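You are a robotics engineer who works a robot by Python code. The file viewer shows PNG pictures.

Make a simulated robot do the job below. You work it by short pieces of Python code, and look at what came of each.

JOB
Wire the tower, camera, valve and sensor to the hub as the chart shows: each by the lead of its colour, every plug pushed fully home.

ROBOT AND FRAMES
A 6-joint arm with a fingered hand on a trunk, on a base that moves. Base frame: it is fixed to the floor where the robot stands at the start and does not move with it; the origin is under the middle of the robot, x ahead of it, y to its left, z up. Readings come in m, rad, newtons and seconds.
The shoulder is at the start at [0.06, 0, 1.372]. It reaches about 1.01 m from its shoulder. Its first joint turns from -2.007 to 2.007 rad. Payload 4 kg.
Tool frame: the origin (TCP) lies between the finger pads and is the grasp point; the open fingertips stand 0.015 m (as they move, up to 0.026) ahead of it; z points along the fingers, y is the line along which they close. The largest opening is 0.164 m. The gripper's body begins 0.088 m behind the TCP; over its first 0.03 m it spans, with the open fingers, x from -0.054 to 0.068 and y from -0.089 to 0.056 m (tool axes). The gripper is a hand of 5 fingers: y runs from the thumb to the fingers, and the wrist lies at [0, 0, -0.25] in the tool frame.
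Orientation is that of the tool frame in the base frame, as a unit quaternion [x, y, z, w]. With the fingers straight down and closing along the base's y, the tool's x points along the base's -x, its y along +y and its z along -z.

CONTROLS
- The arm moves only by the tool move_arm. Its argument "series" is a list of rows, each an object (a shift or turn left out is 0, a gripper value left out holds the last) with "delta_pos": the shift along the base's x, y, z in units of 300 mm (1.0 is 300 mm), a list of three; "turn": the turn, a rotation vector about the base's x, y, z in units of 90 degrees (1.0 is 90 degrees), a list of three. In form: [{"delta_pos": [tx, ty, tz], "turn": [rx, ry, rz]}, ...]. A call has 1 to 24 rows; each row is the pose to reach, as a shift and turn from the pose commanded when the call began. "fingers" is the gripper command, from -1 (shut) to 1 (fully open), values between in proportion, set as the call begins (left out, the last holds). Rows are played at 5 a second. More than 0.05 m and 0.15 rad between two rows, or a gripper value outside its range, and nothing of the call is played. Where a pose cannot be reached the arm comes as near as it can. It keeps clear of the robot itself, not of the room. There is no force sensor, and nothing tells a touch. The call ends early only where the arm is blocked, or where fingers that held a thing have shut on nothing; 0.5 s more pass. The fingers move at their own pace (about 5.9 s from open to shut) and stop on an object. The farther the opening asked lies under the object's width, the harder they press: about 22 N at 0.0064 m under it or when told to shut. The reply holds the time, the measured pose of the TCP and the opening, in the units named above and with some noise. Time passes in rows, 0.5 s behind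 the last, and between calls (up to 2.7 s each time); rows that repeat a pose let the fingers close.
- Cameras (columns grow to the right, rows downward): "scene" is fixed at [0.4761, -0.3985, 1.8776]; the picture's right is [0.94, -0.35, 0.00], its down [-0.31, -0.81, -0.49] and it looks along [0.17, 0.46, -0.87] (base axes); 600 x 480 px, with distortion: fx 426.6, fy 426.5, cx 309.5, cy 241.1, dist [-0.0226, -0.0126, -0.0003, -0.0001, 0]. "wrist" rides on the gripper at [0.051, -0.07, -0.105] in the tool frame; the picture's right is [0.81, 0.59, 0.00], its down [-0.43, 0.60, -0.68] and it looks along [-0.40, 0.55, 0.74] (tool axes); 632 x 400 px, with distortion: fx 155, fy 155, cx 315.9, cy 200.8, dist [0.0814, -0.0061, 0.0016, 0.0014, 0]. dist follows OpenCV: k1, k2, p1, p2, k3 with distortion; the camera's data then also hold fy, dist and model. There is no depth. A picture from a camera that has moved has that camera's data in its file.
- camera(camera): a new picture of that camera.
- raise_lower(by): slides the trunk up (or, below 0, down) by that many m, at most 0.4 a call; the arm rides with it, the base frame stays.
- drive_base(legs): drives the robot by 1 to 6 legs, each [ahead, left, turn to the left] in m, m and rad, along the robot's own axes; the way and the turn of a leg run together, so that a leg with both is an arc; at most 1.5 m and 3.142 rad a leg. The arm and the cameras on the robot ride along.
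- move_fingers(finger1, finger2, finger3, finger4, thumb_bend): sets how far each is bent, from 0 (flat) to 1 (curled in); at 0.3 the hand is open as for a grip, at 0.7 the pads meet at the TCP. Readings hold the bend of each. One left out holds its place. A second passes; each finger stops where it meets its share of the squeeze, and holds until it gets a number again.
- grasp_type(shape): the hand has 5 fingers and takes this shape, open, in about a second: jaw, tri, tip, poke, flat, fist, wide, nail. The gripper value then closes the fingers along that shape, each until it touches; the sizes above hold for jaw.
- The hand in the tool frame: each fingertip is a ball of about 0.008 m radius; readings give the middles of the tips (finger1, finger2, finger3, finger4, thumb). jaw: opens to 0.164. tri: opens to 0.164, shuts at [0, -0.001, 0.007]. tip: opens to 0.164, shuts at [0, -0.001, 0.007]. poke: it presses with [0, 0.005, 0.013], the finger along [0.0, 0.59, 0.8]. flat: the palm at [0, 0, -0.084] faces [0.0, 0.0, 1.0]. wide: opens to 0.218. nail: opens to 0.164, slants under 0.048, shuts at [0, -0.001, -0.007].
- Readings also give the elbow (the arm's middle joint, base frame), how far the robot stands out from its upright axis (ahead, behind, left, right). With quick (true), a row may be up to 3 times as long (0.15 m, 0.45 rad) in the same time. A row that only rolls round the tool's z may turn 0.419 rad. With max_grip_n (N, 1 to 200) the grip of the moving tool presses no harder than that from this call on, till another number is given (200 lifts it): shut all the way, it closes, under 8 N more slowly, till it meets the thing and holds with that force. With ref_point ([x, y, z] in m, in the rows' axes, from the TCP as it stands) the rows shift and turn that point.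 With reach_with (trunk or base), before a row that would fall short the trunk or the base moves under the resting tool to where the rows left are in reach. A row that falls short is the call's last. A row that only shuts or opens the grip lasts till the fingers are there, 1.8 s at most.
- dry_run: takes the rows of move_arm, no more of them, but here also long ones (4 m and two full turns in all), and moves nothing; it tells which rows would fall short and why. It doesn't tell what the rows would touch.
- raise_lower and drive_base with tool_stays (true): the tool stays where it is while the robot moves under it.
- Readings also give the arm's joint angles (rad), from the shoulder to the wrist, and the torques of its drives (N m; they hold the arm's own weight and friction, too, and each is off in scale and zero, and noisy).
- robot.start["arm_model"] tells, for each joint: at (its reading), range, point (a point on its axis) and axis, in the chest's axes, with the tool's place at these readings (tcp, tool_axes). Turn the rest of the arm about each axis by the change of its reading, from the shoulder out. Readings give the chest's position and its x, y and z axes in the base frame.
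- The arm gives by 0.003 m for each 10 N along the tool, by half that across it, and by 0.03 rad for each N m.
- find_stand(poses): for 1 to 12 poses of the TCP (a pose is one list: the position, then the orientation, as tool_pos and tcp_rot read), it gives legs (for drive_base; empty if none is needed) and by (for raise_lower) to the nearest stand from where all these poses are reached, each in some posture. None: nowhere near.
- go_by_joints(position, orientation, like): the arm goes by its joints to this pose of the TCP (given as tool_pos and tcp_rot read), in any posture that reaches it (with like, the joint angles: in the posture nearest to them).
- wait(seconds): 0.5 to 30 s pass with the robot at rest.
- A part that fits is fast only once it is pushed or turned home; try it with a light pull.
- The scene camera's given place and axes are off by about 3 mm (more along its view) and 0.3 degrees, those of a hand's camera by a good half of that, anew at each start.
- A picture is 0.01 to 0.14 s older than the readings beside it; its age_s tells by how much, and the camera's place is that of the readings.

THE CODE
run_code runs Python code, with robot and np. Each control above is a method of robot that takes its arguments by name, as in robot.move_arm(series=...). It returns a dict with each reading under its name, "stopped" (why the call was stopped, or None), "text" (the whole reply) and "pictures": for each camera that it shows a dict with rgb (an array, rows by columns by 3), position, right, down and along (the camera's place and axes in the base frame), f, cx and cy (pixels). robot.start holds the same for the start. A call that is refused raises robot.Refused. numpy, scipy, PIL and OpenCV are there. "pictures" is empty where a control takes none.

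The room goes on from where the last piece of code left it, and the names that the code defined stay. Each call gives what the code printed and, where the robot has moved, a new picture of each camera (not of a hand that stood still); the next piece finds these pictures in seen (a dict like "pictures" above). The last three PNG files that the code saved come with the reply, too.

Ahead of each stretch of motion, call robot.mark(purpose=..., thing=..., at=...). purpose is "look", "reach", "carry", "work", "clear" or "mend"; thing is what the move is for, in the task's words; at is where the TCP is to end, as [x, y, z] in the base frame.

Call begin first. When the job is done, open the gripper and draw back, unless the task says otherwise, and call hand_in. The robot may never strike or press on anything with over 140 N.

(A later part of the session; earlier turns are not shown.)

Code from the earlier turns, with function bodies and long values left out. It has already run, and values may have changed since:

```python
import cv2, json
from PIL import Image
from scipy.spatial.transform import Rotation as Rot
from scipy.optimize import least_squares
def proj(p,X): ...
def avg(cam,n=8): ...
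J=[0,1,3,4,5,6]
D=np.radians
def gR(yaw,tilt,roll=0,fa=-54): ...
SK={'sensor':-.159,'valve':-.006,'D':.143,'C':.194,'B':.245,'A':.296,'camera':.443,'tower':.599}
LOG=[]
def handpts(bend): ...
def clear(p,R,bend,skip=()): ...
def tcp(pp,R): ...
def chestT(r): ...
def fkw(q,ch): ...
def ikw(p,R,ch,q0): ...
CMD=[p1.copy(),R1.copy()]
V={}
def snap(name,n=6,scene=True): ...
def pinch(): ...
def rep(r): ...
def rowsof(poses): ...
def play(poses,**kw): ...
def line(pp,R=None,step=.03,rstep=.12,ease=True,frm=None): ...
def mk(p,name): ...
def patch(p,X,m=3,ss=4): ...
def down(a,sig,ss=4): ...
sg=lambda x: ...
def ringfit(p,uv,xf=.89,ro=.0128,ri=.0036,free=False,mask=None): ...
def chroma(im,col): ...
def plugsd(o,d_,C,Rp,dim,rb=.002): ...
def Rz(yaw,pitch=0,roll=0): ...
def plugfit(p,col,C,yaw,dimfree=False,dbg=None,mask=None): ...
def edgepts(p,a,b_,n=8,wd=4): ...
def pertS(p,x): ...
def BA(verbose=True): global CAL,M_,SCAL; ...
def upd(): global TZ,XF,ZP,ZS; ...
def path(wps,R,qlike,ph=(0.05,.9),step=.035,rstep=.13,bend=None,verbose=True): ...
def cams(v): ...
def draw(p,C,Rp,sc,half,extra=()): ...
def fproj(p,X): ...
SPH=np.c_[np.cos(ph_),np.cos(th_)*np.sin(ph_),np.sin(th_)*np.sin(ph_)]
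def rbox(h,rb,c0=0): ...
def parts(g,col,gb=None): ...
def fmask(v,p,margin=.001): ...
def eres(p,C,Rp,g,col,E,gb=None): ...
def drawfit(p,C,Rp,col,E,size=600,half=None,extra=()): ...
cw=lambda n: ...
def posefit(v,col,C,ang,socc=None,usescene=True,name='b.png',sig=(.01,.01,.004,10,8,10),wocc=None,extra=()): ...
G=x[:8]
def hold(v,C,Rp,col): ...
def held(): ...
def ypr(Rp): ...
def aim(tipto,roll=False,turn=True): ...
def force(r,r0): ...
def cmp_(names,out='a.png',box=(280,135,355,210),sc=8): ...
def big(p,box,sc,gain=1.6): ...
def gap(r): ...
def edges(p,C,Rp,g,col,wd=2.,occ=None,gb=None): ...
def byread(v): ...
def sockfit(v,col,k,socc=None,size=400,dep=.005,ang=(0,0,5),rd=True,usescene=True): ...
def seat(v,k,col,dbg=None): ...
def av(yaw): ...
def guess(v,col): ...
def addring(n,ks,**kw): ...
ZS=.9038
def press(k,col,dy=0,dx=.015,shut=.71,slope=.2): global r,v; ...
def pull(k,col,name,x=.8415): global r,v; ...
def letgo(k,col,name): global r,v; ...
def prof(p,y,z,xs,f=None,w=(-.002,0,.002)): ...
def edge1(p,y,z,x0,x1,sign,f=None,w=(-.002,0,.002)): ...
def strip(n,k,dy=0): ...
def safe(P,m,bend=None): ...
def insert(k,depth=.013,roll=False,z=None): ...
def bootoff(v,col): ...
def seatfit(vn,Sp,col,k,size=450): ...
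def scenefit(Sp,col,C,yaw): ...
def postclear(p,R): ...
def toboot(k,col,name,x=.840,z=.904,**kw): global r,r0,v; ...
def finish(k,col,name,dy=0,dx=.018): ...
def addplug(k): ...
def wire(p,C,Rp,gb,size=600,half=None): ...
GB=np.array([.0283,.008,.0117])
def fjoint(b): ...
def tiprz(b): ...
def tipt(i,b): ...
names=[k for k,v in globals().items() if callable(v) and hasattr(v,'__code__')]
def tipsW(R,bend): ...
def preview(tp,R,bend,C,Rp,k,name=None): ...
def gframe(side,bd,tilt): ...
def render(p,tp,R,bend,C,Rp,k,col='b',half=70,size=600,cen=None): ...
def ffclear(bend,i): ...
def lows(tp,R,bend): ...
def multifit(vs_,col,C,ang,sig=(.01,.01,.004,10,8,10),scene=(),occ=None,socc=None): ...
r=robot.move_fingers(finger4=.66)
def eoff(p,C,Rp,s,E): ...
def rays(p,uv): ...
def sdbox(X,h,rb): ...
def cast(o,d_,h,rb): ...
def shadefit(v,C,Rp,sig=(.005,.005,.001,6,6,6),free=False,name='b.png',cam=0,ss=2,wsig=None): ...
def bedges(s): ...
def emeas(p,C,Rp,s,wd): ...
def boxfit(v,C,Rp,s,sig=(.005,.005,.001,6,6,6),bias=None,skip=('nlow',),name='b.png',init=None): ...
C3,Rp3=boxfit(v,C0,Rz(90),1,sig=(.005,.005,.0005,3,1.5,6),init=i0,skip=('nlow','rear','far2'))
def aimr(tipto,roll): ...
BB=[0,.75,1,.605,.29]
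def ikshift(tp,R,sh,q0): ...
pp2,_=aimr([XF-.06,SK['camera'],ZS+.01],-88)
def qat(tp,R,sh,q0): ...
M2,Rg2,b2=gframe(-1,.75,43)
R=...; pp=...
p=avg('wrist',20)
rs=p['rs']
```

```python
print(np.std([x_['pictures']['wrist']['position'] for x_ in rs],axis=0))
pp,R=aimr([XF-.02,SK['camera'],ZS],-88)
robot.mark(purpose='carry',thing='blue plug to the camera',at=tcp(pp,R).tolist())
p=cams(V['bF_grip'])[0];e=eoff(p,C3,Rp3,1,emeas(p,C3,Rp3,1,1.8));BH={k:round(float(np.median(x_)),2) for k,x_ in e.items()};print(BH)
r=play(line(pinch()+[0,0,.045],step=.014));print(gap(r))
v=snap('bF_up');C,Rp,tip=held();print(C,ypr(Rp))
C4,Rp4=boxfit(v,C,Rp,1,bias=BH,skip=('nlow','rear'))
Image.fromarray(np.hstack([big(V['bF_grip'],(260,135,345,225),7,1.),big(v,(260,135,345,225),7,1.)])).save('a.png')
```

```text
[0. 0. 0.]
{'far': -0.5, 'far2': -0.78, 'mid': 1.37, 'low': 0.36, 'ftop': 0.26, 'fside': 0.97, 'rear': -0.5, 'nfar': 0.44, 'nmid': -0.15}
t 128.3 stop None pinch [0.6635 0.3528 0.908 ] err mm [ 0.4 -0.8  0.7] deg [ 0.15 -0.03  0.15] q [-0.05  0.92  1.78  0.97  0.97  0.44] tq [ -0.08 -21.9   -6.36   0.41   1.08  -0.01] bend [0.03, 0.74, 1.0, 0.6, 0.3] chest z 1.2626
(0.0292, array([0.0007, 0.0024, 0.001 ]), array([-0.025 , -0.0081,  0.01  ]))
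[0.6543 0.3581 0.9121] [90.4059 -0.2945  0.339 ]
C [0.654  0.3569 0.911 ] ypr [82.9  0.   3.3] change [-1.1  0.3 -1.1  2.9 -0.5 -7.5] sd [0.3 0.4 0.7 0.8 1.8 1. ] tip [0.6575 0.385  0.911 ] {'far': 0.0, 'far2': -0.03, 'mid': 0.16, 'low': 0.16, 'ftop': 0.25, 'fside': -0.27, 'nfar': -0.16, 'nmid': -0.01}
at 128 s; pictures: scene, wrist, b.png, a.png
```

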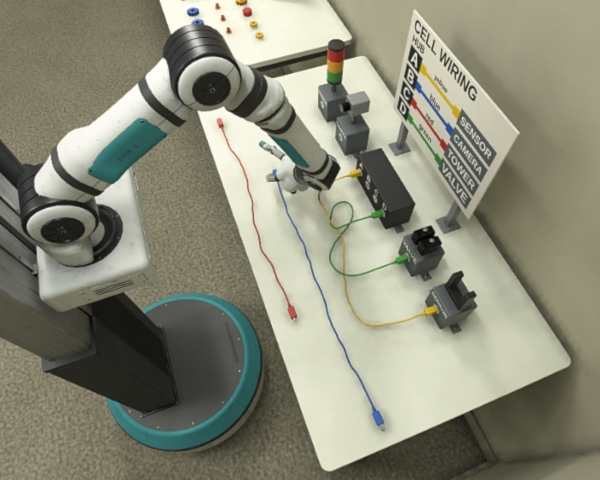

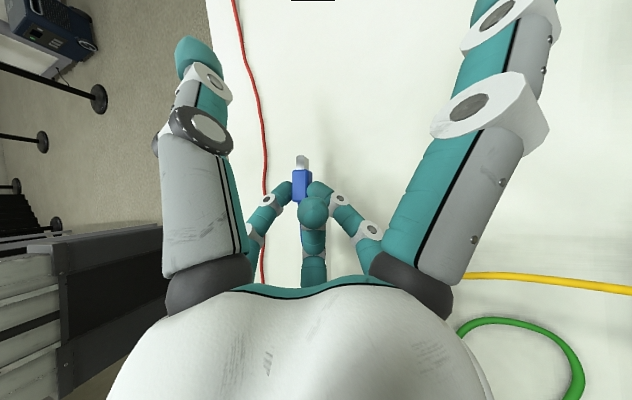

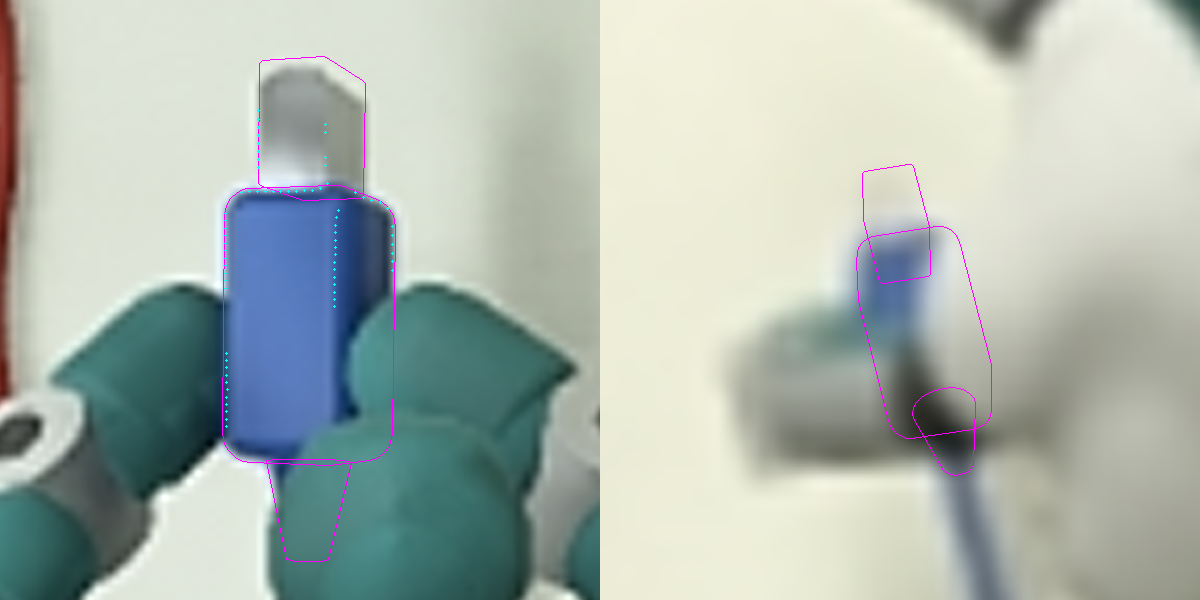

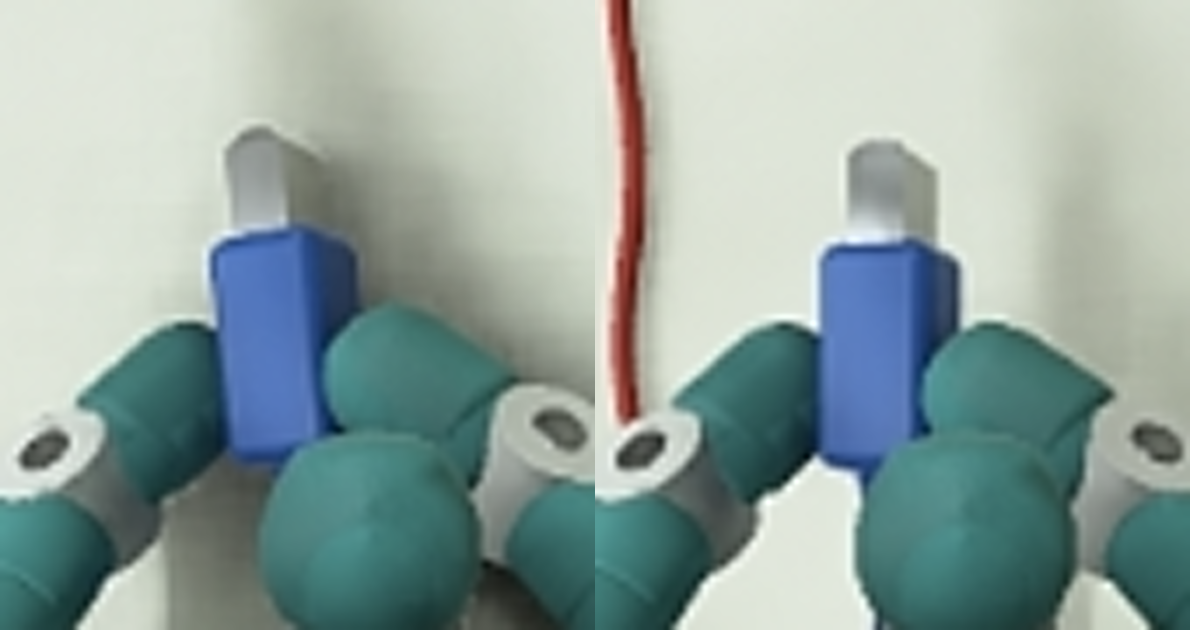

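```python
for r_ in LOG:
    g_=gap(r_)
    if g_[0]<.04: print(r_['time'],r_['bend'],g_)
hold(v,C4,Rp4,'b')
for x_ in(-.045,-.015,.009):
    pp,R=aimr([XF+x_,SK['camera'],ZS],-90);print(x_,pp,clear(tcp(pp,R),R,BB)[:5],[qat(tcp(pp,R),R,sh,[-.7,1.3,0,1.3,1.6,-1.3,.7]) for sh in([0,0,0],[0,.12,0])])
```

```text
15.9 [0.0, 0.64, 1.0, 0.67, 0.0] (0.0283, array([0.0107, 0.0142, 0.0088]), array([-0.0115, -0.0033,  0.0083]))
20.8 [0.0, 0.64, 1.0, 0.68, 0.0] (0.029, array([0.0114, 0.0151, 0.0094]), array([-0.0098, -0.0046,  0.0084]))
22.3 [0.0, 0.64, 1.0, 0.68, 0.0] (0.029, array([0.0114, 0.0151, 0.0094]), array([-0.0098, -0.0046,  0.0084]))
24.0 [0.0, 0.64, 1.0, 0.68, 0.0] (0.029, array([0.0114, 0.0151, 0.0094]), array([-0.0098, -0.0046,  0.0084]))
25.0 [0.0, 0.66, 1.0, 0.67, 0.0] (0.0273, array([0.0086, 0.013 , 0.0065]), array([-0.012 , -0.0049,  0.0081]))
25.9 [0.0, 0.66, 1.0, 0.68, 0.0] (0.0276, array([0.0099, 0.0128, 0.0072]), array([-0.0107, -0.0055,  0.0084]))
27.0 [0.0, 0.65, 1.0, 0.68, 0.0] (0.0272, array([0.0092, 0.0137, 0.007 ]), array([-0.0115, -0.0039,  0.0083]))
27.9 [0.0, 0.65, 1.0, 0.68, 0.0] (0.0276, array([0.0102, 0.0145, 0.0077]), array([-0.0094, -0.005 ,  0.0076]))
28.5 [0.0, 0.65, 1.0, 0.68, 0.0] (0.0267, array([0.0102, 0.0131, 0.0078]), array([-0.0094, -0.005 ,  0.0076]))
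31.6 [0.0, 0.67, 1.0, 0.67, 0.0] (0.0259, array([0.0082, 0.0113, 0.007 ]), array([-0.0122, -0.0047,  0.0071]))
33.3 [0.0, 0.67, 1.0, 0.66, 0.0] (0.0266, array([0.0098, 0.01  , 0.0086]), array([-0.0136, -0.0026,  0.0084]))
34.9 [0.0, 0.68, 1.0, 0.68, 0.0] (0.0241, array([0.0085, 0.0096, 0.0071]), array([-0.0115, -0.0039,  0.0073]))
36.2 [0.0, 0.71, 1.0, 0.7, 0.0] (0.016, array([0.0038, 0.006 , 0.0054]), array([-0.0097, -0.0026,  0.0064]))
37.6 [0.0, 0.71, 1.0, 0.7, 0.0] (0.0146, array([0.0025, 0.008 , 0.0045]), array([-0.009 , -0.0009,  0.0051]))
39.0 [0.0, 0.7, 1.0, 0.7, 0.0] (0.0127, array([0.0018, 0.0072, 0.0045]), array([-0.0094,  0.0014,  0.0061]))
40.4 [0.0, 0.71, 1.0, 0.71, 0.0] (0.01, array([0.0015, 0.0069, 0.0039]), array([-0.0056, -0.0001,  0.0043]))
48.2 [0.0, 0.71, 1.0, 0.64, 0.0] (0.0275, array([0.0058, 0.0056, 0.0033]), array([-0.0184, -0.0066,  0.0081]))
49.1 [0.0, 0.71, 1.0, 0.64, 0.0] (0.0267, array([0.006 , 0.0063, 0.0034]), array([-0.0161, -0.0078,  0.0082]))
51.2 [0.0, 0.71, 1.0, 0.64, 0.0] (0.0267, array([0.006 , 0.0063, 0.0034]), array([-0.0161, -0.0078,  0.0082]))
53.8 [0.0, 0.71, 1.0, 0.64, 0.0] (0.0273, array([0.0048, 0.0075, 0.0037]), array([-0.019 , -0.0051,  0.008 ]))
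54.5 [0.0, 0.71, 1.0, 0.64, 0.0] (0.0269, array([0.006 , 0.0063, 0.0033]), array([-0.0179, -0.0052,  0.008 ]))
57.9 [0.0, 0.68, 1.0, 0.69, 0.0] (0.0194, array([0.0068, 0.0085, 0.0068]), array([-0.0085, -0.0034,  0.0078]))
59.8 [0.0, 0.68, 1.0, 0.7, 0.0] (0.0181, array([0.0082, 0.0061, 0.0078]), array([-0.0065, -0.0043,  0.0059]))
61.1 [0.0, 0.69, 1.0, 0.69, 0.0] (0.0195, array([0.0068, 0.0072, 0.0074]), array([-0.0091, -0.0041,  0.0082]))
68.5 [0.0, 0.66, 1.0, 0.66, 0.07] (0.0302, array([0.0098, 0.0126, 0.0065]), array([-0.0148, -0.0049,  0.0066]))
69.4 [0.0, 0.67, 1.0, 0.68, 0.07] (0.0284, array([0.0102, 0.0107, 0.0061]), array([-0.0131, -0.0056,  0.0056]))
72.7 [0.0, 0.67, 1.0, 0.68, 0.07] (0.0284, array([0.0102, 0.0107, 0.0061]), array([-0.0131, -0.0056,  0.0056]))
75.4 [0.0, 0.68, 1.0, 0.67, 0.07] (0.0265, array([0.006 , 0.0132, 0.0047]), array([-0.0138, -0.0044,  0.0054]))
78.6 [0.0, 0.69, 1.0, 0.68, 0.07] (0.0193, array([0.0057, 0.0083, 0.0068]), array([-0.01  , -0.0029,  0.0076]))
80.7 [0.0, 0.68, 1.0, 0.67, 0.07] (0.0175, array([0.0027, 0.0103, 0.0073]), array([-0.0122,  0.0011,  0.0076]))
81.6 [0.0, 0.69, 1.0, 0.67, 0.07] (0.018, array([0.0024, 0.01  , 0.0071]), array([-0.0124, -0.0001,  0.0083]))
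83.2 [0.0, 0.69, 1.0, 0.69, 0.07] (0.0179, array([0.0056, 0.0075, 0.0074]), array([-0.0095, -0.0021,  0.0065]))
98.1 [0.64, 0.66, 1.0, 0.65, 0.07] (0.0326, array([0.0092, 0.0128, 0.007 ]), array([-0.0178, -0.0055,  0.0077]))
99.2 [0.64, 0.71, 1.0, 0.64, 0.07] (0.0283, array([0.0075, 0.0052, 0.0031]), array([-0.0171, -0.0083,  0.0069]))
102.2 [0.64, 0.71, 1.0, 0.64, 0.07] (0.0272, array([0.0057, 0.0061, 0.0036]), array([-0.0171, -0.0083,  0.0069]))
103.5 [0.44, 0.71, 1.0, 0.64, 0.07] (0.0272, array([0.0057, 0.0061, 0.0036]), array([-0.0171, -0.0083,  0.0069]))
104.5 [0.4, 0.71, 1.0, 0.64, 0.07] (0.0272, array([0.0057, 0.0061, 0.0036]), array([-0.0171, -0.0083,  0.0069]))
105.5 [0.2, 0.71, 1.0, 0.64, 0.07] (0.0272, array([0.0057, 0.0061, 0.0036]), array([-0.0171, -0.0083,  0.0069]))
108.0 [0.16, 0.71, 1.0, 0.64, 0.07] (0.0263, array([0.0047, 0.0067, 0.0028]), array([-0.0177, -0.0064,  0.0068]))
108.9 [0.16, 0.71, 1.0, 0.64, 0.07] (0.0269, array([0.0048, 0.0064, 0.0036]), array([-0.0191, -0.0056,  0.0068]))
109.4 [0.16, 0.71, 1.0, 0.64, 0.07] (0.0263, array([0.0048, 0.0064, 0.0036]), array([-0.0188, -0.0045,  0.0075]))
113.1 [0.03, 0.68, 1.0, 0.68, 0.07] (0.0197, array([0.0055, 0.0082, 0.0075]), array([-0.0109, -0.0027,  0.008 ]))
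115.4 [0.03, 0.68, 1.0, 0.68, 0.07] (0.019, array([0.0035, 0.0115, 0.0088]), array([-0.0121,  0.0007,  0.0076]))
116.9 [0.03, 0.69, 1.0, 0.69, 0.07] (0.0177, array([0.0043, 0.0091, 0.0077]), array([-0.0099, -0.0015,  0.0072]))
126.9 [0.03, 0.74, 1.0, 0.6, 0.32] (0.0285, array([ 0.0009, -0.0015,  0.    ]), array([-0.025 , -0.0081,  0.01  ]))
128.3 [0.03, 0.74, 1.0, 0.6, 0.3] (0.0292, array([0.0007, 0.0024, 0.001 ]), array([-0.025 , -0.0081,  0.01  ]))
-0.045 [0.8077 0.4262 0.914 ] [(0.0069, 'table', 'f4_5'), (0.0207, 'camera', 'f5_17'), (0.0278, 'lens', 'f1_17'), (0.0311, 'camhead', 'f1_17'), (0.0401, 'tower', 'f5_16')] ['X0.001', [-0.66, 1.26, 1.45, 1.62, -1.31, 0.69]]
-0.015 [0.8377 0.4262 0.914 ] [(0.0069, 'table', 'f4_5'), (0.0145, 'camera', 'f5_17'), (0.0206, 'camhead', 'f1_17'), (0.0254, 'tower', 'f5_10'), (0.0277, 'lens', 'f1_17')] ['X0.000', [-0.62, 1.3, 1.34, 1.61, -1.3, 0.63]]
0.009 [0.8617 0.4262 0.914 ] [(0.0069, 'table', 'f4_5'), (0.0125, 'tower', 'cam'), (0.0143, 'camera', 'f2_17'), (0.02, 'lamp', 'cam'), (0.0206, 'camhead', 'f1_17')] [[-0.75, 1.54, 0.8, 1.78, -1.41, 0.33], [-0.6, 1.34, 1.25, 1.61, -1.29, 0.57]]
at 128 s; pictures: none, as the robot has not moved
```

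```python
r=robot.move_fingers(finger2=.78,finger4=.635);rep(r);print(gap(r))
v=snap('bF_up2');C,Rp,tip=held()
C4,Rp4=boxfit(v,C,Rp,1,bias=BH,skip=('nlow','rear'))
Image.fromarray(np.hstack([big(V['bF_up'],(260,135,345,225),7,1.),big(v,(260,135,345,225),7,1.)])).save('a.png')
```

```text
t 129.2 stop None pinch [0.6635 0.3528 0.908 ] err mm [ 0.2 -0.4  0.6] deg [ 0.1   0.05 -0.08] q [-0.05  0.92  1.78  0.97  0.97  0.44] tq [ -0.02 -22.56  -6.22   0.47   1.    -0.03] bend [0.03, 0.83, 1.0, 0.58, 0.3] chest z 1.2626
(0.0324, array([-0.0074, -0.0117, -0.0134]), array([-0.0306, -0.0085,  0.009 ]))
C [0.6497 0.356  0.9117] ypr [68.2 -3.6  7.9] change [ -1.5   4.2   0.5   5.1   2.2 -15. ] sd [0.6 0.7 1.  3.1 5.  2.5] tip [0.6602 0.3822 0.9099] {'far': 1.5, 'far2': -0.42, 'mid': -0.32, 'ftop': -0.12, 'nfar': -1.14}
at 129 s; pictures: scene, wrist, b.png, a.png
```

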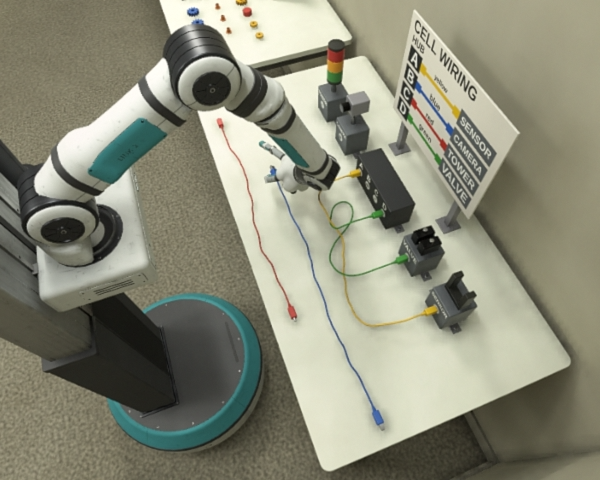

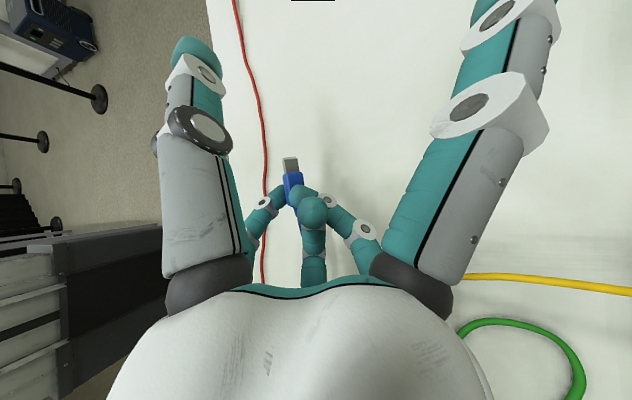

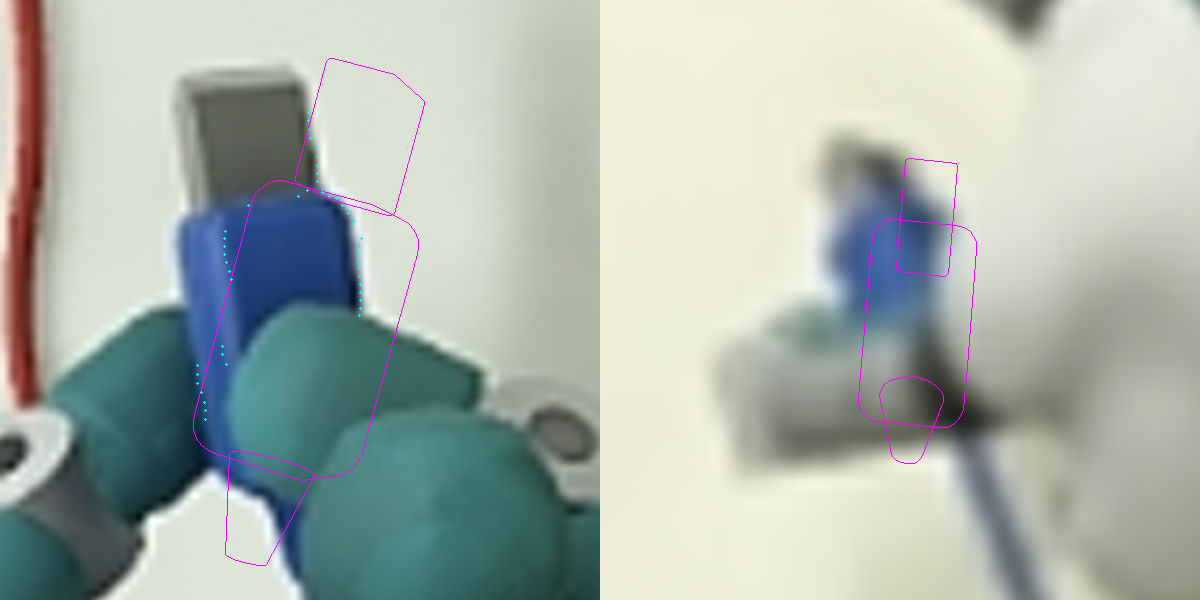

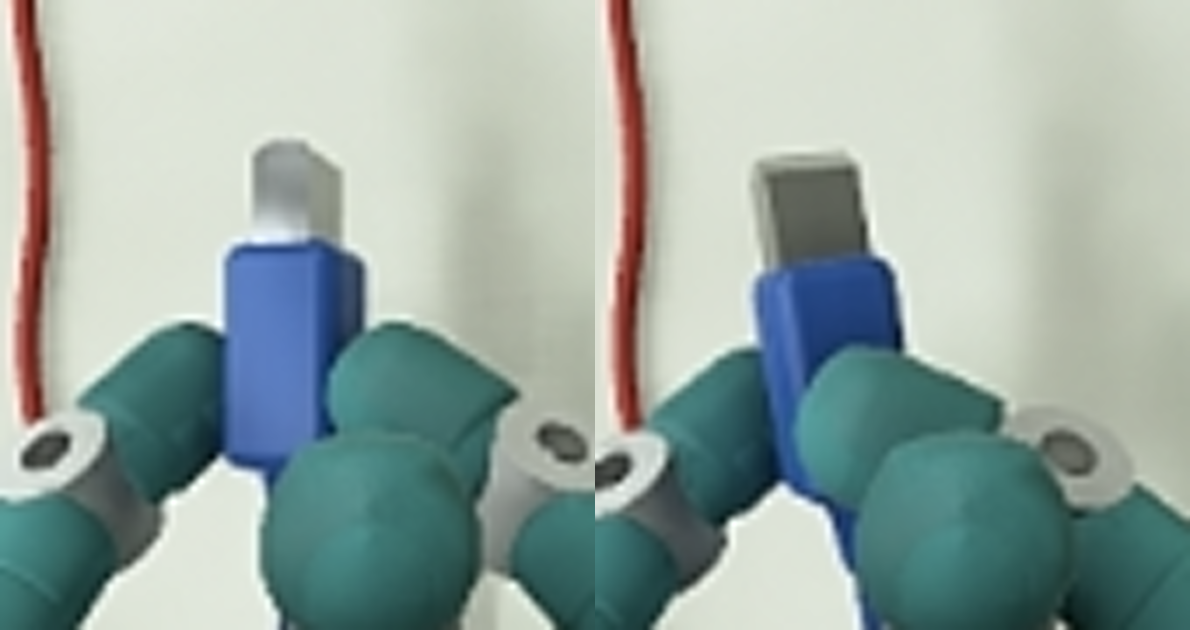

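```python
v=snap('bF_up3',n=10)
Image.fromarray(np.hstack([big(V['bF_up2'],(255,145,335,235),8,1.2),big(v,(255,145,335,235),8,1.2)])).save('a.png')
p=cams(v)[0]
def ptfit(p,pts,C,ang,sig=(.02,.02,.02,30,30,30)):
    X=np.array([a for a,_ in pts]);U=np.array([u for _,u in pts]);x0=np.r_[C,ang]
    o=least_squares(lambda x:np.r_[(fproj(p,x[:3]+X@Rz(*x[3:]).T)-U).ravel()/.6,(x-x0)/sig],x0,x_scale=[1e-3]*3+[2]*3);print(o.x,o.fun[:-6].round(1));return o.x[:3],Rz(*o.x[3:])
Uu=lambda x,y:(260+(x-595+.5)/7-.5,135+(y+.5)/7-.5)
pts=[([.0265,-.004,.0056],Uu(768,168)),([.0265,-.004,-.0056],Uu(856,164)),([.0265,.004,.0056],Uu(752,180)),([.0143,-.0073,.0073],Uu(790,268)),([.0143,-.0073,-.0073],Uu(890,261)),([.0143,.0073,.0073],Uu(757,277)),([-.0143,.0073,.0073],Uu(781,478))]
C5,Rp5=ptfit(p,pts,held()[0],[90,0,-45])
T=np.array(r['fingertips'])@CMD[1].T+CMD[0];u2=proj(p,T[1])[0]
occ2=lambda q:np.hypot(*(q-u2))<13 or (q[0]>u2[0] and q[1]>u2[1]-13)
C6,a6=multifit([v],'b',C5,ypr(Rp5),occ=occ2,sig=(.005,.005,.005,5,5,3))
C7,Rp7=boxfit(v,C5,Rp5,1,bias={},skip=('rear','far2'),sig=(.005,.005,.005,5,5,5),name='c.png')
for C_,R_ in((C5,Rp5),(C6,Rz(*a6)),(C7,Rp7)):
    Pp,N=handpts([0,.83,1,.58,.3]);X=Pp[:,:3]@CMD[1].T+CMD[0]
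    print('tips',((T[[1,3]]-C_)@R_*1e3).round(1).tolist(),'distal joints',((X[[N.index('f2_12'),N.index('f4_12')]]-C_)@R_*1e3).round(1).tolist())
```

```text
[  0.6453   0.3562   0.9107  88.1005   9.2079 -39.6903] [ 1.3  0.7 -0.1  0.4  0.7 -0.2 -1.2  0.1  0.2 -1.  -1.6 -0.4  0.6  0.3]
C [0.645  0.3562 0.9104] ypr [ 87.9   8.8 -39.1] sd [0.7 0.3 1.2 1.8 2.9 2.8]
C [0.6468 0.3556 0.9126] ypr [ 91.3  10.  -39.2] change [-0.3 -2.5  0.5  1.  -2.6  1.9] sd [0.2 1.5 0.5 0.9 1.  2. ] tip [0.6462 0.3834 0.9175] {'far': -0.1, 'mid': -0.24, 'low': 0.16, 'ftop': -0.13, 'fside': 0.09, 'nfar': 0.1, 'nmid': 0.52, 'nlow': -1.09}
tips [[-4.2, -26.0, 9.0], [-3.5, 6.4, 10.2]] distal joints [[-19.8, -39.6, -11.1], [-17.9, -0.4, 35.3]]
tips [[-4.2, -26.3, 9.4], [-3.5, 6.1, 10.3]] distal joints [[-19.6, -40.0, -10.7], [-18.0, -0.5, 35.3]]
tips [[-4.3, -23.3, 9.1], [-2.5, 9.1, 9.7]] distal joints [[-21.2, -36.6, -10.0], [-15.8, 3.2, 35.6]]
at 129 s; pictures: a.png, b.png, c.png
```

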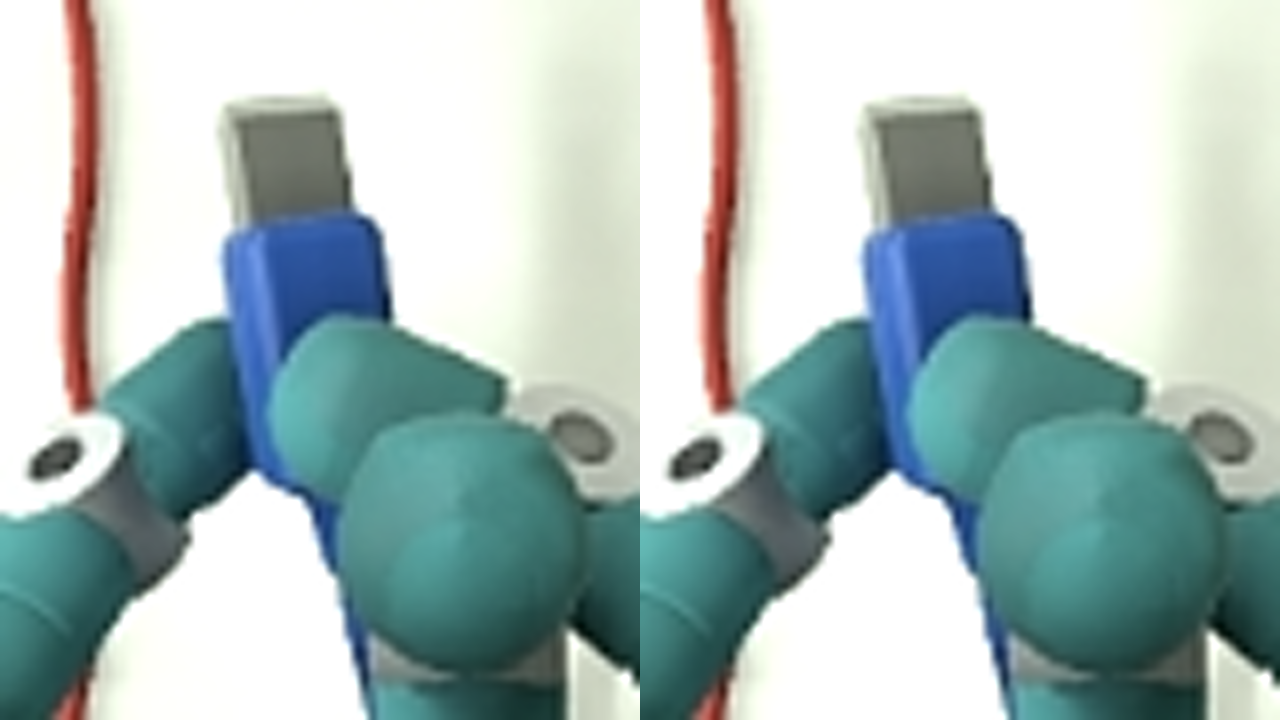

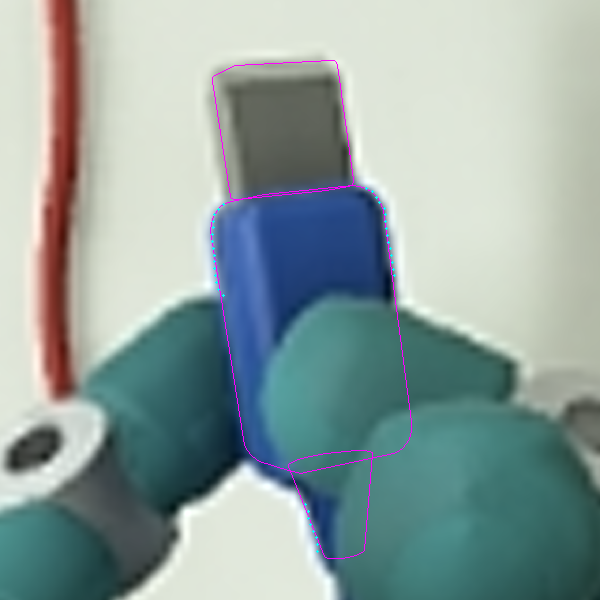

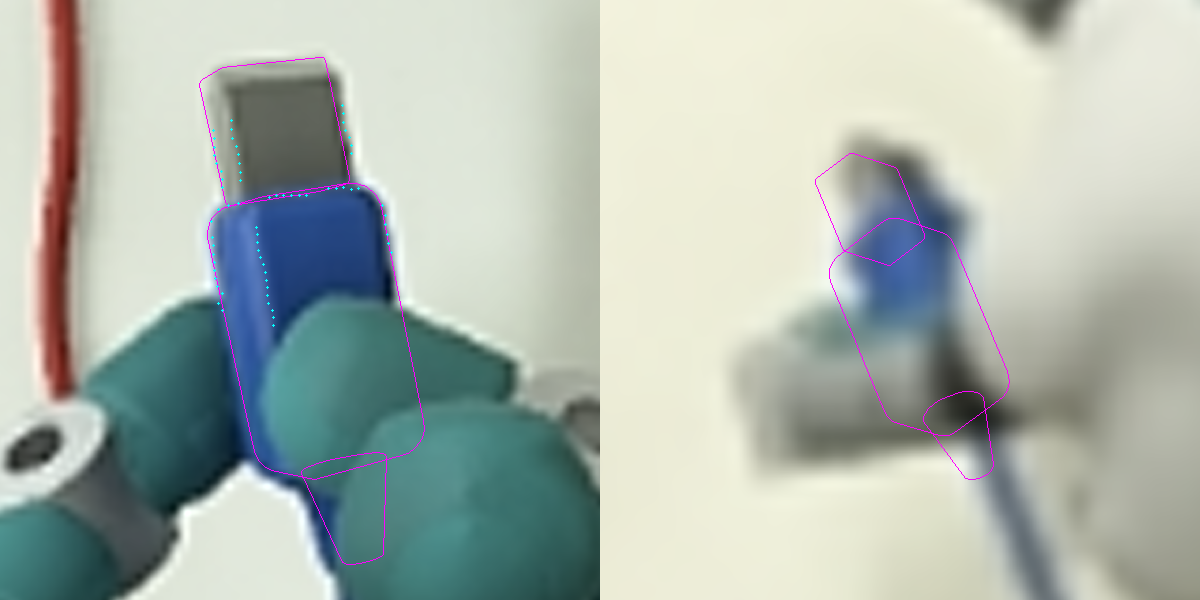

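```python
def fullfit(v,C,Rp,s=1,sig=(.005,.01,.005,8,8,8),tipsig=.0015,skip=('rear','far2'),bias={},socc=None,scene=True,name='b.png',sw=.4):
    p,S=cams(v);x=np.zeros(6);T=np.array(v['r']['fingertips'])@v['R'].T+v['tp']
    pose=lambda x:(C+Rp@x[:3],Rp@Rot.from_rotvec(D(x[3:])).as_matrix());rb=lambda e:e/(1+e*e/2)**.25
    for it in range(6):
        E={k:q for k,q in emeas(p,*pose(x),s,2.2 if it<2 else 1.8).items() if k not in skip};Es=edges(S,*pose(x),G,'b',1.,socc) if scene else []
        def f(x):
            C_,R_=pose(x)
            return np.concatenate([rb((e-bias.get(k,0))/.25)/np.sqrt(max(1,len(e)/3)) for k,e in eoff(p,C_,R_,s,E).items()]+[x/sig,[((T[1]+T[3])/2-C_)@R_[:,1]/tipsig]]+([rb(eres(S,C_,R_,G,'b',Es)/sw)] if Es else []))
        o=least_squares(f,x,x_scale=[1e-3]*3+[2]*3);x=o.x
    sd=np.sqrt(np.diag(np.linalg.inv(o.jac.T@o.jac)));C_,R_=pose(x)
    print('C',C_,'ypr',ypr(R_).round(1),'change',np.round(x*[1e3,1e3,1e3,1,1,1],1),'sd',np.round(sd*[1e3,1e3,1e3,1,1,1],1),'tip',C_+R_[:,0]*GB[0],{k:round(float(np.median(e))-bias.get(k,0),2) for k,e in eoff(p,C_,R_,s,E).items()},'tips',((T[[1,3]]-C_)@R_*1e3).round(1).tolist())
    if name: Image.fromarray(np.hstack([drawfit(p,C_,R_,'b',[(0,q,0) for e in E.values() for q in e])]+([drawfit(S,C_,R_,'b',Es,half=16,extra=T[[1,3]])] if S else []))).save(name)
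    return C_,R_
Cg=C6+Rp5@[0,-.009,.003];S=cams(v)[1];uc=proj(S,Cg+Rp5[:,0]*.008)[0]
C8,Rp8=fullfit(v,Cg,Rz(*a6),socc=lambda q:q[1]>uc[1] or q[0]>uc[0]+2.5,tipsig=.0007)
C9,Rp9=fullfit(v,Cg,Rz(*a6),socc=lambda q:q[1]>uc[1] or q[0]>uc[0]+2.5,tipsig=1,name='c.png')
```

```text
C [0.6506 0.3539 0.9185] ypr [ 93.4   6.8 -40.3] change [-0.8 -0.7 -0.2 -0.4 -1.9  5.5] sd [0.2 0.6 0.3 0.9 0.8 1.3] tip [0.6489 0.3819 0.9218] {'far': -0.13, 'mid': -0.33, 'low': 0.83, 'ftop': -0.25, 'fside': 0.03, 'nfar': 0.03, 'nmid': 0.46, 'nlow': -0.58} tips [[-4.7, -16.3, 6.4], [-0.9, 15.8, 7.5]]
C [0.6495 0.3546 0.917 ] ypr [ 91.3   9.6 -39.9] change [-0.4  1.2 -0.7 -0.2 -2.7  2.1] sd [0.2 1.1 0.4 0.9 0.9 2. ] tip [0.6489 0.3825 0.9217] {'far': -0.16, 'mid': -0.32, 'low': 0.7, 'ftop': -0.12, 'fside': 0.06, 'nfar': 0.1, 'nmid': 0.52, 'nlow': -0.62} tips [[-4.1, -18.4, 7.1], [-2.2, 13.9, 8.1]]
at 129 s; pictures: b.png, c.png
```

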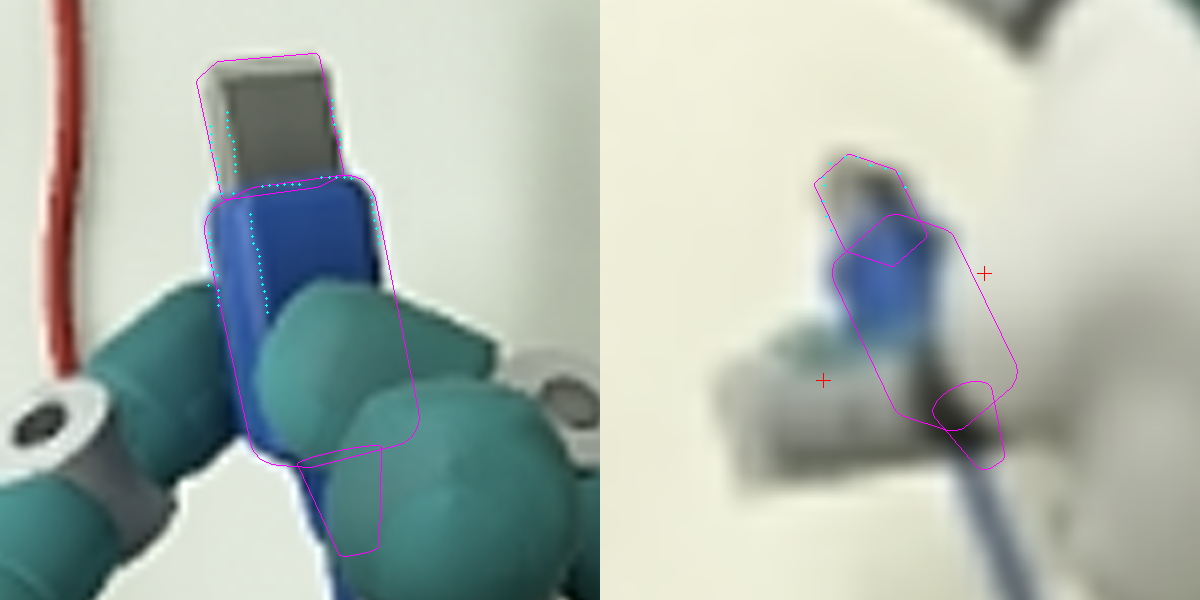

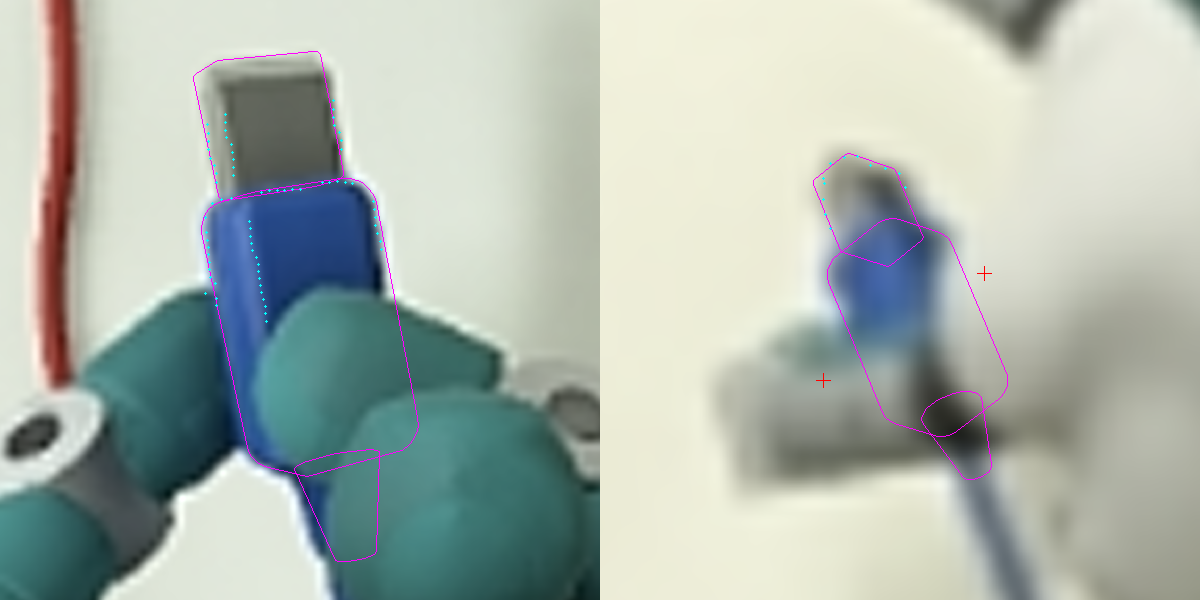

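```python
r=robot.wait(seconds=.5);rep(r);print(gap(r),r['gripper_width'])
v=snap('bF_up4',n=8)
def tipov(v,box=(255,150,345,225),sc=7,fs=(1,3)):
    p=cams(v)[0];im=big(v,box,sc,1.2).copy();T=np.array(v['r']['fingertips'])@v['R'].T+v['tp']
    for i in fs:
        u=(fproj(p,T[i]+np.vstack([SPH,-SPH])*.008)-box[:2]+.5)*sc-.5;cv2.polylines(im,[cv2.convexHull(np.round(u).astype(np.int32))],True,(255,0,255),1)
    return im
Image.fromarray(np.vstack([np.hstack([tipov(V['bF_low']),tipov(V['bF_grip'])]),np.hstack([tipov(V['bF_up']),tipov(v)])])).save('a.png')
```

```text
t 129.9 stop None pinch [0.6635 0.3528 0.908 ] err mm [ 0.2 -0.4  0.5] deg [ 0.1   0.05 -0.08] q [-0.05  0.92  1.78  0.97  0.97  0.44] tq [  0.04 -22.41  -6.1    0.47   0.98  -0.02] bend [0.03, 0.83, 1.0, 0.58, 0.3] chest z 1.2626
(0.0321, array([-0.0082, -0.011 , -0.0132]), array([-0.0308, -0.008 ,  0.0094])) 0.1127
at 130 s; pictures: scene, wrist, a.png
```

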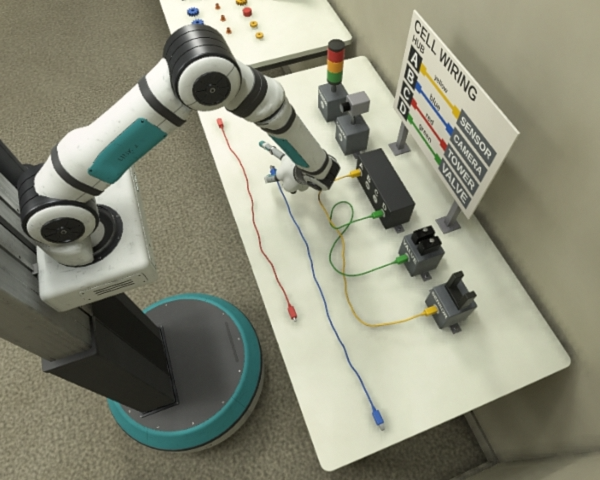

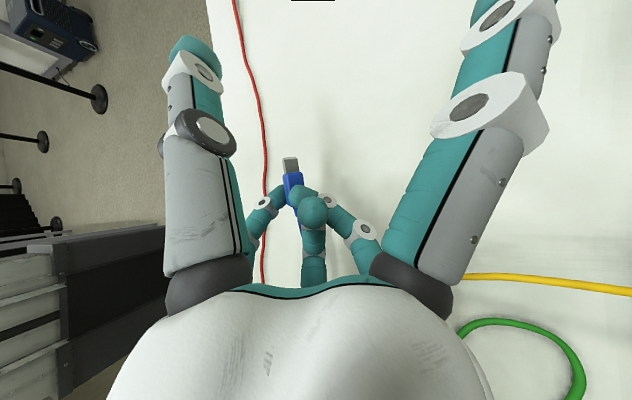

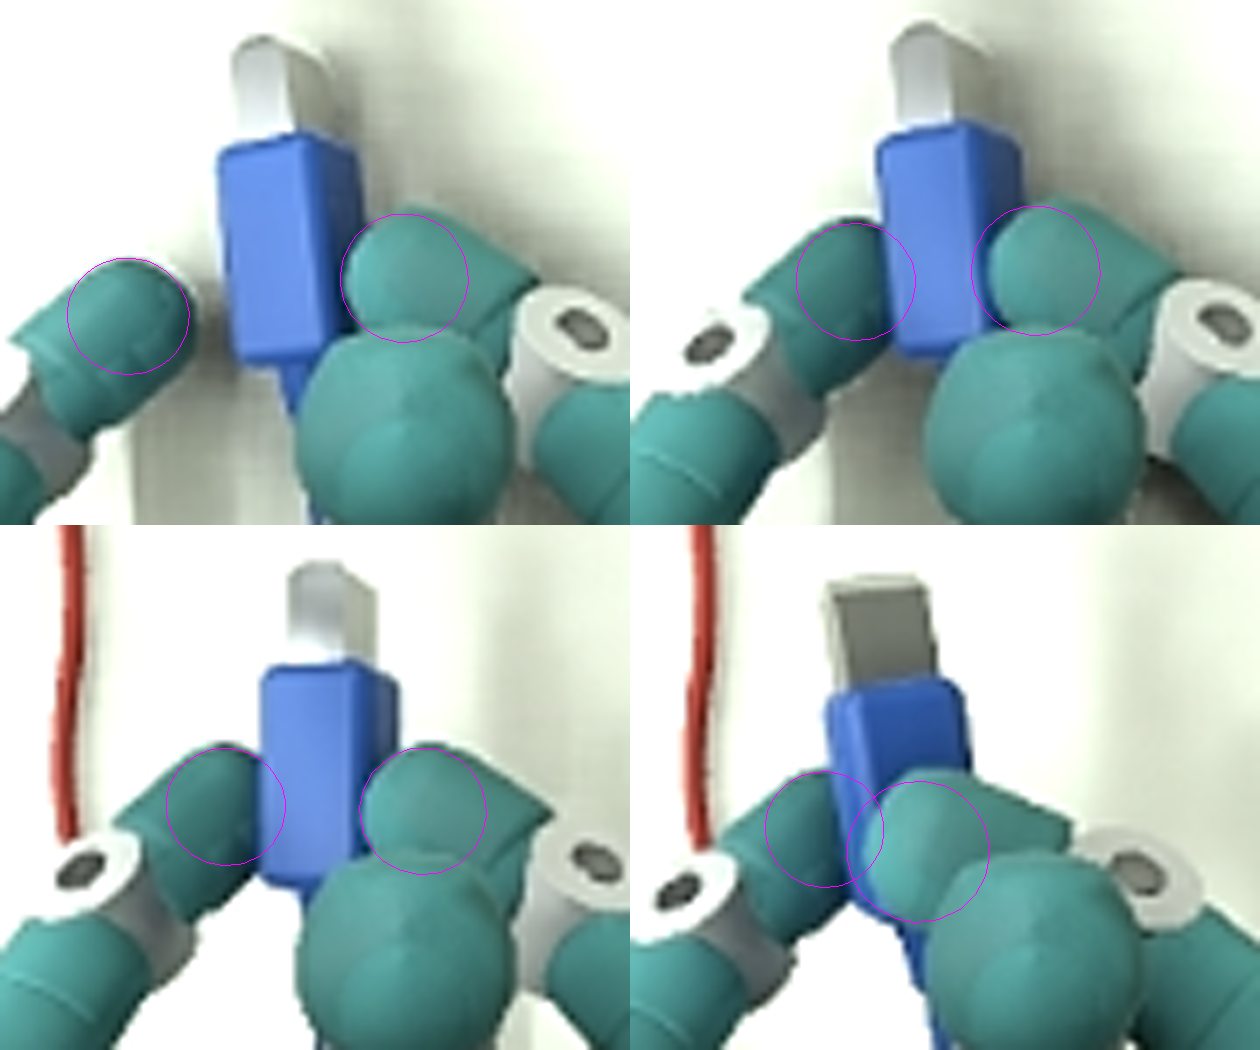

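```python
print(np.abs(V['bF_up3']['rgb'][150:200,275:310]-v['rgb'][150:200,275:310]).mean(),np.abs(V['bF_up3']['rgb'][150:200,275:310]-V['bF_up2']['rgb'][150:200,275:310]).mean())
hold(v,np.array([.6498,.3546,.917]),Rz(89.5,9,-40),'b')
for th in(0,.1,.29):
  BB=[0,.83,1,.58,th]
  for ro in(-90,-85):
    for x_ in(-.03,-.015,0,.01):
        pp,R=aimr([XF+x_,SK['camera'],ZS],ro);print(th,ro,x_,clear(tcp(pp,R),R,BB)[:4],(tcp(pp,R)+R@tipt(4,th)).round(3),(tcp(pp,R)+R@tipt(0,0)).round(3))
print(qat(tcp(pp,R),R,[0,0,0],[-.7,1.3,0,1.3,1.6,-1,1.2]))
```

```text
2.1133144 2.8498287
0 -90 -0.03 [(0.0121, 'lens', 'f1_11'), (0.0209, 'camera', 'f5_16'), (0.0234, 'camhead', 'f1_16'), (0.0247, 'table', 'f4_17')] [0.905 0.499 0.943] [0.885 0.379 1.01 ]
0 -90 -0.015 [(0.003, 'lens', 'f1_9'), (0.0141, 'camhead', 'f1_14'), (0.0209, 'camera', 'f5_16'), (0.0247, 'table', 'f4_17')] [0.92  0.499 0.943] [0.9   0.379 1.01 ]
0 -90 0 [(-0.005, 'lens', 'f1_8'), (0.0029, 'camhead', 'f1_11'), (0.0209, 'camera', 'f5_16'), (0.024, 'post', 'f1_11')] [0.935 0.499 0.943] [0.915 0.379 1.01 ]
0 -90 0.01 [(-0.0106, 'lens', 'f1_5'), (-0.0029, 'camhead', 'f1_10'), (0.013, 'camera', 'f4_17'), (0.0191, 'post', 'f1_10')] [0.945 0.499 0.943] [0.925 0.379 1.01 ]
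0 -85 -0.03 [(0.0179, 'camera', 'f5_17'), (0.0198, 'lens', 'f1_10'), (0.0256, 'table', 'f4_17'), (0.0307, 'camhead', 'f1_15')] [0.905 0.495 0.949] [0.885 0.37  1.005]
0 -85 -0.015 [(0.0109, 'lens', 'f1_8'), (0.0179, 'camera', 'f5_17'), (0.0201, 'camhead', 'f1_11'), (0.0256, 'table', 'f4_17')] [0.92  0.495 0.949] [0.9   0.37  1.005]
0 -85 0 [(0.0015, 'lens', 'f1_5'), (0.0106, 'camhead', 'f1_10'), (0.0179, 'camera', 'f5_17'), (0.0256, 'table', 'f4_17')] [0.935 0.495 0.949] [0.915 0.37  1.005]
0 -85 0.01 [(-0.0044, 'lens', 'f1_5'), (0.0046, 'camhead', 'f1_9'), (0.013, 'camera', 'f4_17'), (0.0251, 'post', 'f1_9')] [0.945 0.495 0.949] [0.925 0.37  1.005]
0.1 -90 -0.03 [(0.0121, 'lens', 'f1_11'), (0.0175, 'camera', 'f5_17'), (0.0234, 'camhead', 'f1_16'), (0.0247, 'table', 'f4_17')] [0.904 0.495 0.941] [0.885 0.379 1.01 ]
0.1 -90 -0.015 [(0.003, 'lens', 'f1_9'), (0.0141, 'camhead', 'f1_14'), (0.0175, 'camera', 'f5_17'), (0.0247, 'table', 'f4_17')] [0.919 0.495 0.941] [0.9   0.379 1.01 ]
0.1 -90 0 [(-0.005, 'lens', 'f1_8'), (0.0029, 'camhead', 'f1_11'), (0.0175, 'camera', 'f5_17'), (0.024, 'post', 'f1_11')] [0.934 0.495 0.941] [0.915 0.379 1.01 ]
0.1 -90 0.01 [(-0.0106, 'lens', 'f1_5'), (-0.0029, 'camhead', 'f1_10'), (0.013, 'camera', 'f4_17'), (0.0191, 'post', 'f1_10')] [0.944 0.495 0.941] [0.925 0.379 1.01 ]
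0.1 -85 -0.03 [(0.0142, 'camera', 'f5_17'), (0.0198, 'lens', 'f1_10'), (0.0256, 'table', 'f4_17'), (0.0307, 'camhead', 'f1_15')] [0.904 0.492 0.946] [0.885 0.37  1.005]
0.1 -85 -0.015 [(0.0109, 'lens', 'f1_8'), (0.0142, 'camera', 'f5_17'), (0.0201, 'camhead', 'f1_11'), (0.0256, 'table', 'f4_17')] [0.919 0.492 0.946] [0.9   0.37  1.005]
0.1 -85 0 [(0.0015, 'lens', 'f1_5'), (0.0106, 'camhead', 'f1_10'), (0.0142, 'camera', 'f5_17'), (0.0256, 'table', 'f4_17')] [0.934 0.492 0.946] [0.915 0.37  1.005]
0.1 -85 0.01 [(-0.0044, 'lens', 'f1_5'), (0.0046, 'camhead', 'f1_9'), (0.013, 'camera', 'f4_17'), (0.0251, 'post', 'f1_9')] [0.944 0.492 0.946] [0.925 0.37  1.005]
0.29 -90 -0.03 [(-0.0046, 'camera', 'f5_17'), (0.0121, 'lens', 'f1_11'), (0.0234, 'camhead', 'f1_16'), (0.0247, 'table', 'f4_17')] [0.895 0.473 0.926] [0.885 0.379 1.01 ]
0.29 -90 -0.015 [(-0.0046, 'camera', 'f5_17'), (0.003, 'lens', 'f1_9'), (0.0141, 'camhead', 'f1_14'), (0.0247, 'table', 'f4_17')] [0.91  0.473 0.926] [0.9   0.379 1.01 ]
0.29 -90 0 [(-0.005, 'lens', 'f1_8'), (-0.0046, 'camera', 'f5_17'), (0.0029, 'camhead', 'f1_11'), (0.024, 'post', 'f1_11')] [0.925 0.473 0.926] [0.915 0.379 1.01 ]
0.29 -90 0.01 [(-0.0106, 'lens', 'f1_5'), (-0.0046, 'camera', 'f5_17'), (-0.0029, 'camhead', 'f1_10'), (0.0191, 'post', 'f1_10')] [0.935 0.473 0.926] [0.925 0.379 1.01 ]
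0.29 -85 -0.03 [(-0.0068, 'camera', 'f5_17'), (0.0198, 'lens', 'f1_10'), (0.0256, 'table', 'f4_17'), (0.0303, 'post', 'f5_17')] [0.895 0.471 0.93 ] [0.885 0.37  1.005]
0.29 -85 -0.015 [(-0.0068, 'camera', 'f5_17'), (0.0109, 'lens', 'f1_8'), (0.0201, 'camhead', 'f1_11'), (0.0254, 'post', 'f5_17')] [0.91  0.471 0.93 ] [0.9   0.37  1.005]
0.29 -85 0 [(-0.0068, 'camera', 'f5_17'), (0.0015, 'lens', 'f1_5'), (0.0106, 'camhead', 'f1_10'), (0.0252, 'post', 'f5_17')] [0.925 0.471 0.93 ] [0.915 0.37  1.005]
0.29 -85 0.01 [(-0.0068, 'camera', 'f5_17'), (-0.0044, 'lens', 'f1_5'), (0.0046, 'camhead', 'f1_9'), (0.0251, 'post', 'f1_9')] [0.935 0.471 0.93 ] [0.925 0.37  1.005]
[-0.61, 1.13, 1.3, 2.02, -0.81, 0.85]
at 130 s; pictures: none, as the robot has not moved
```

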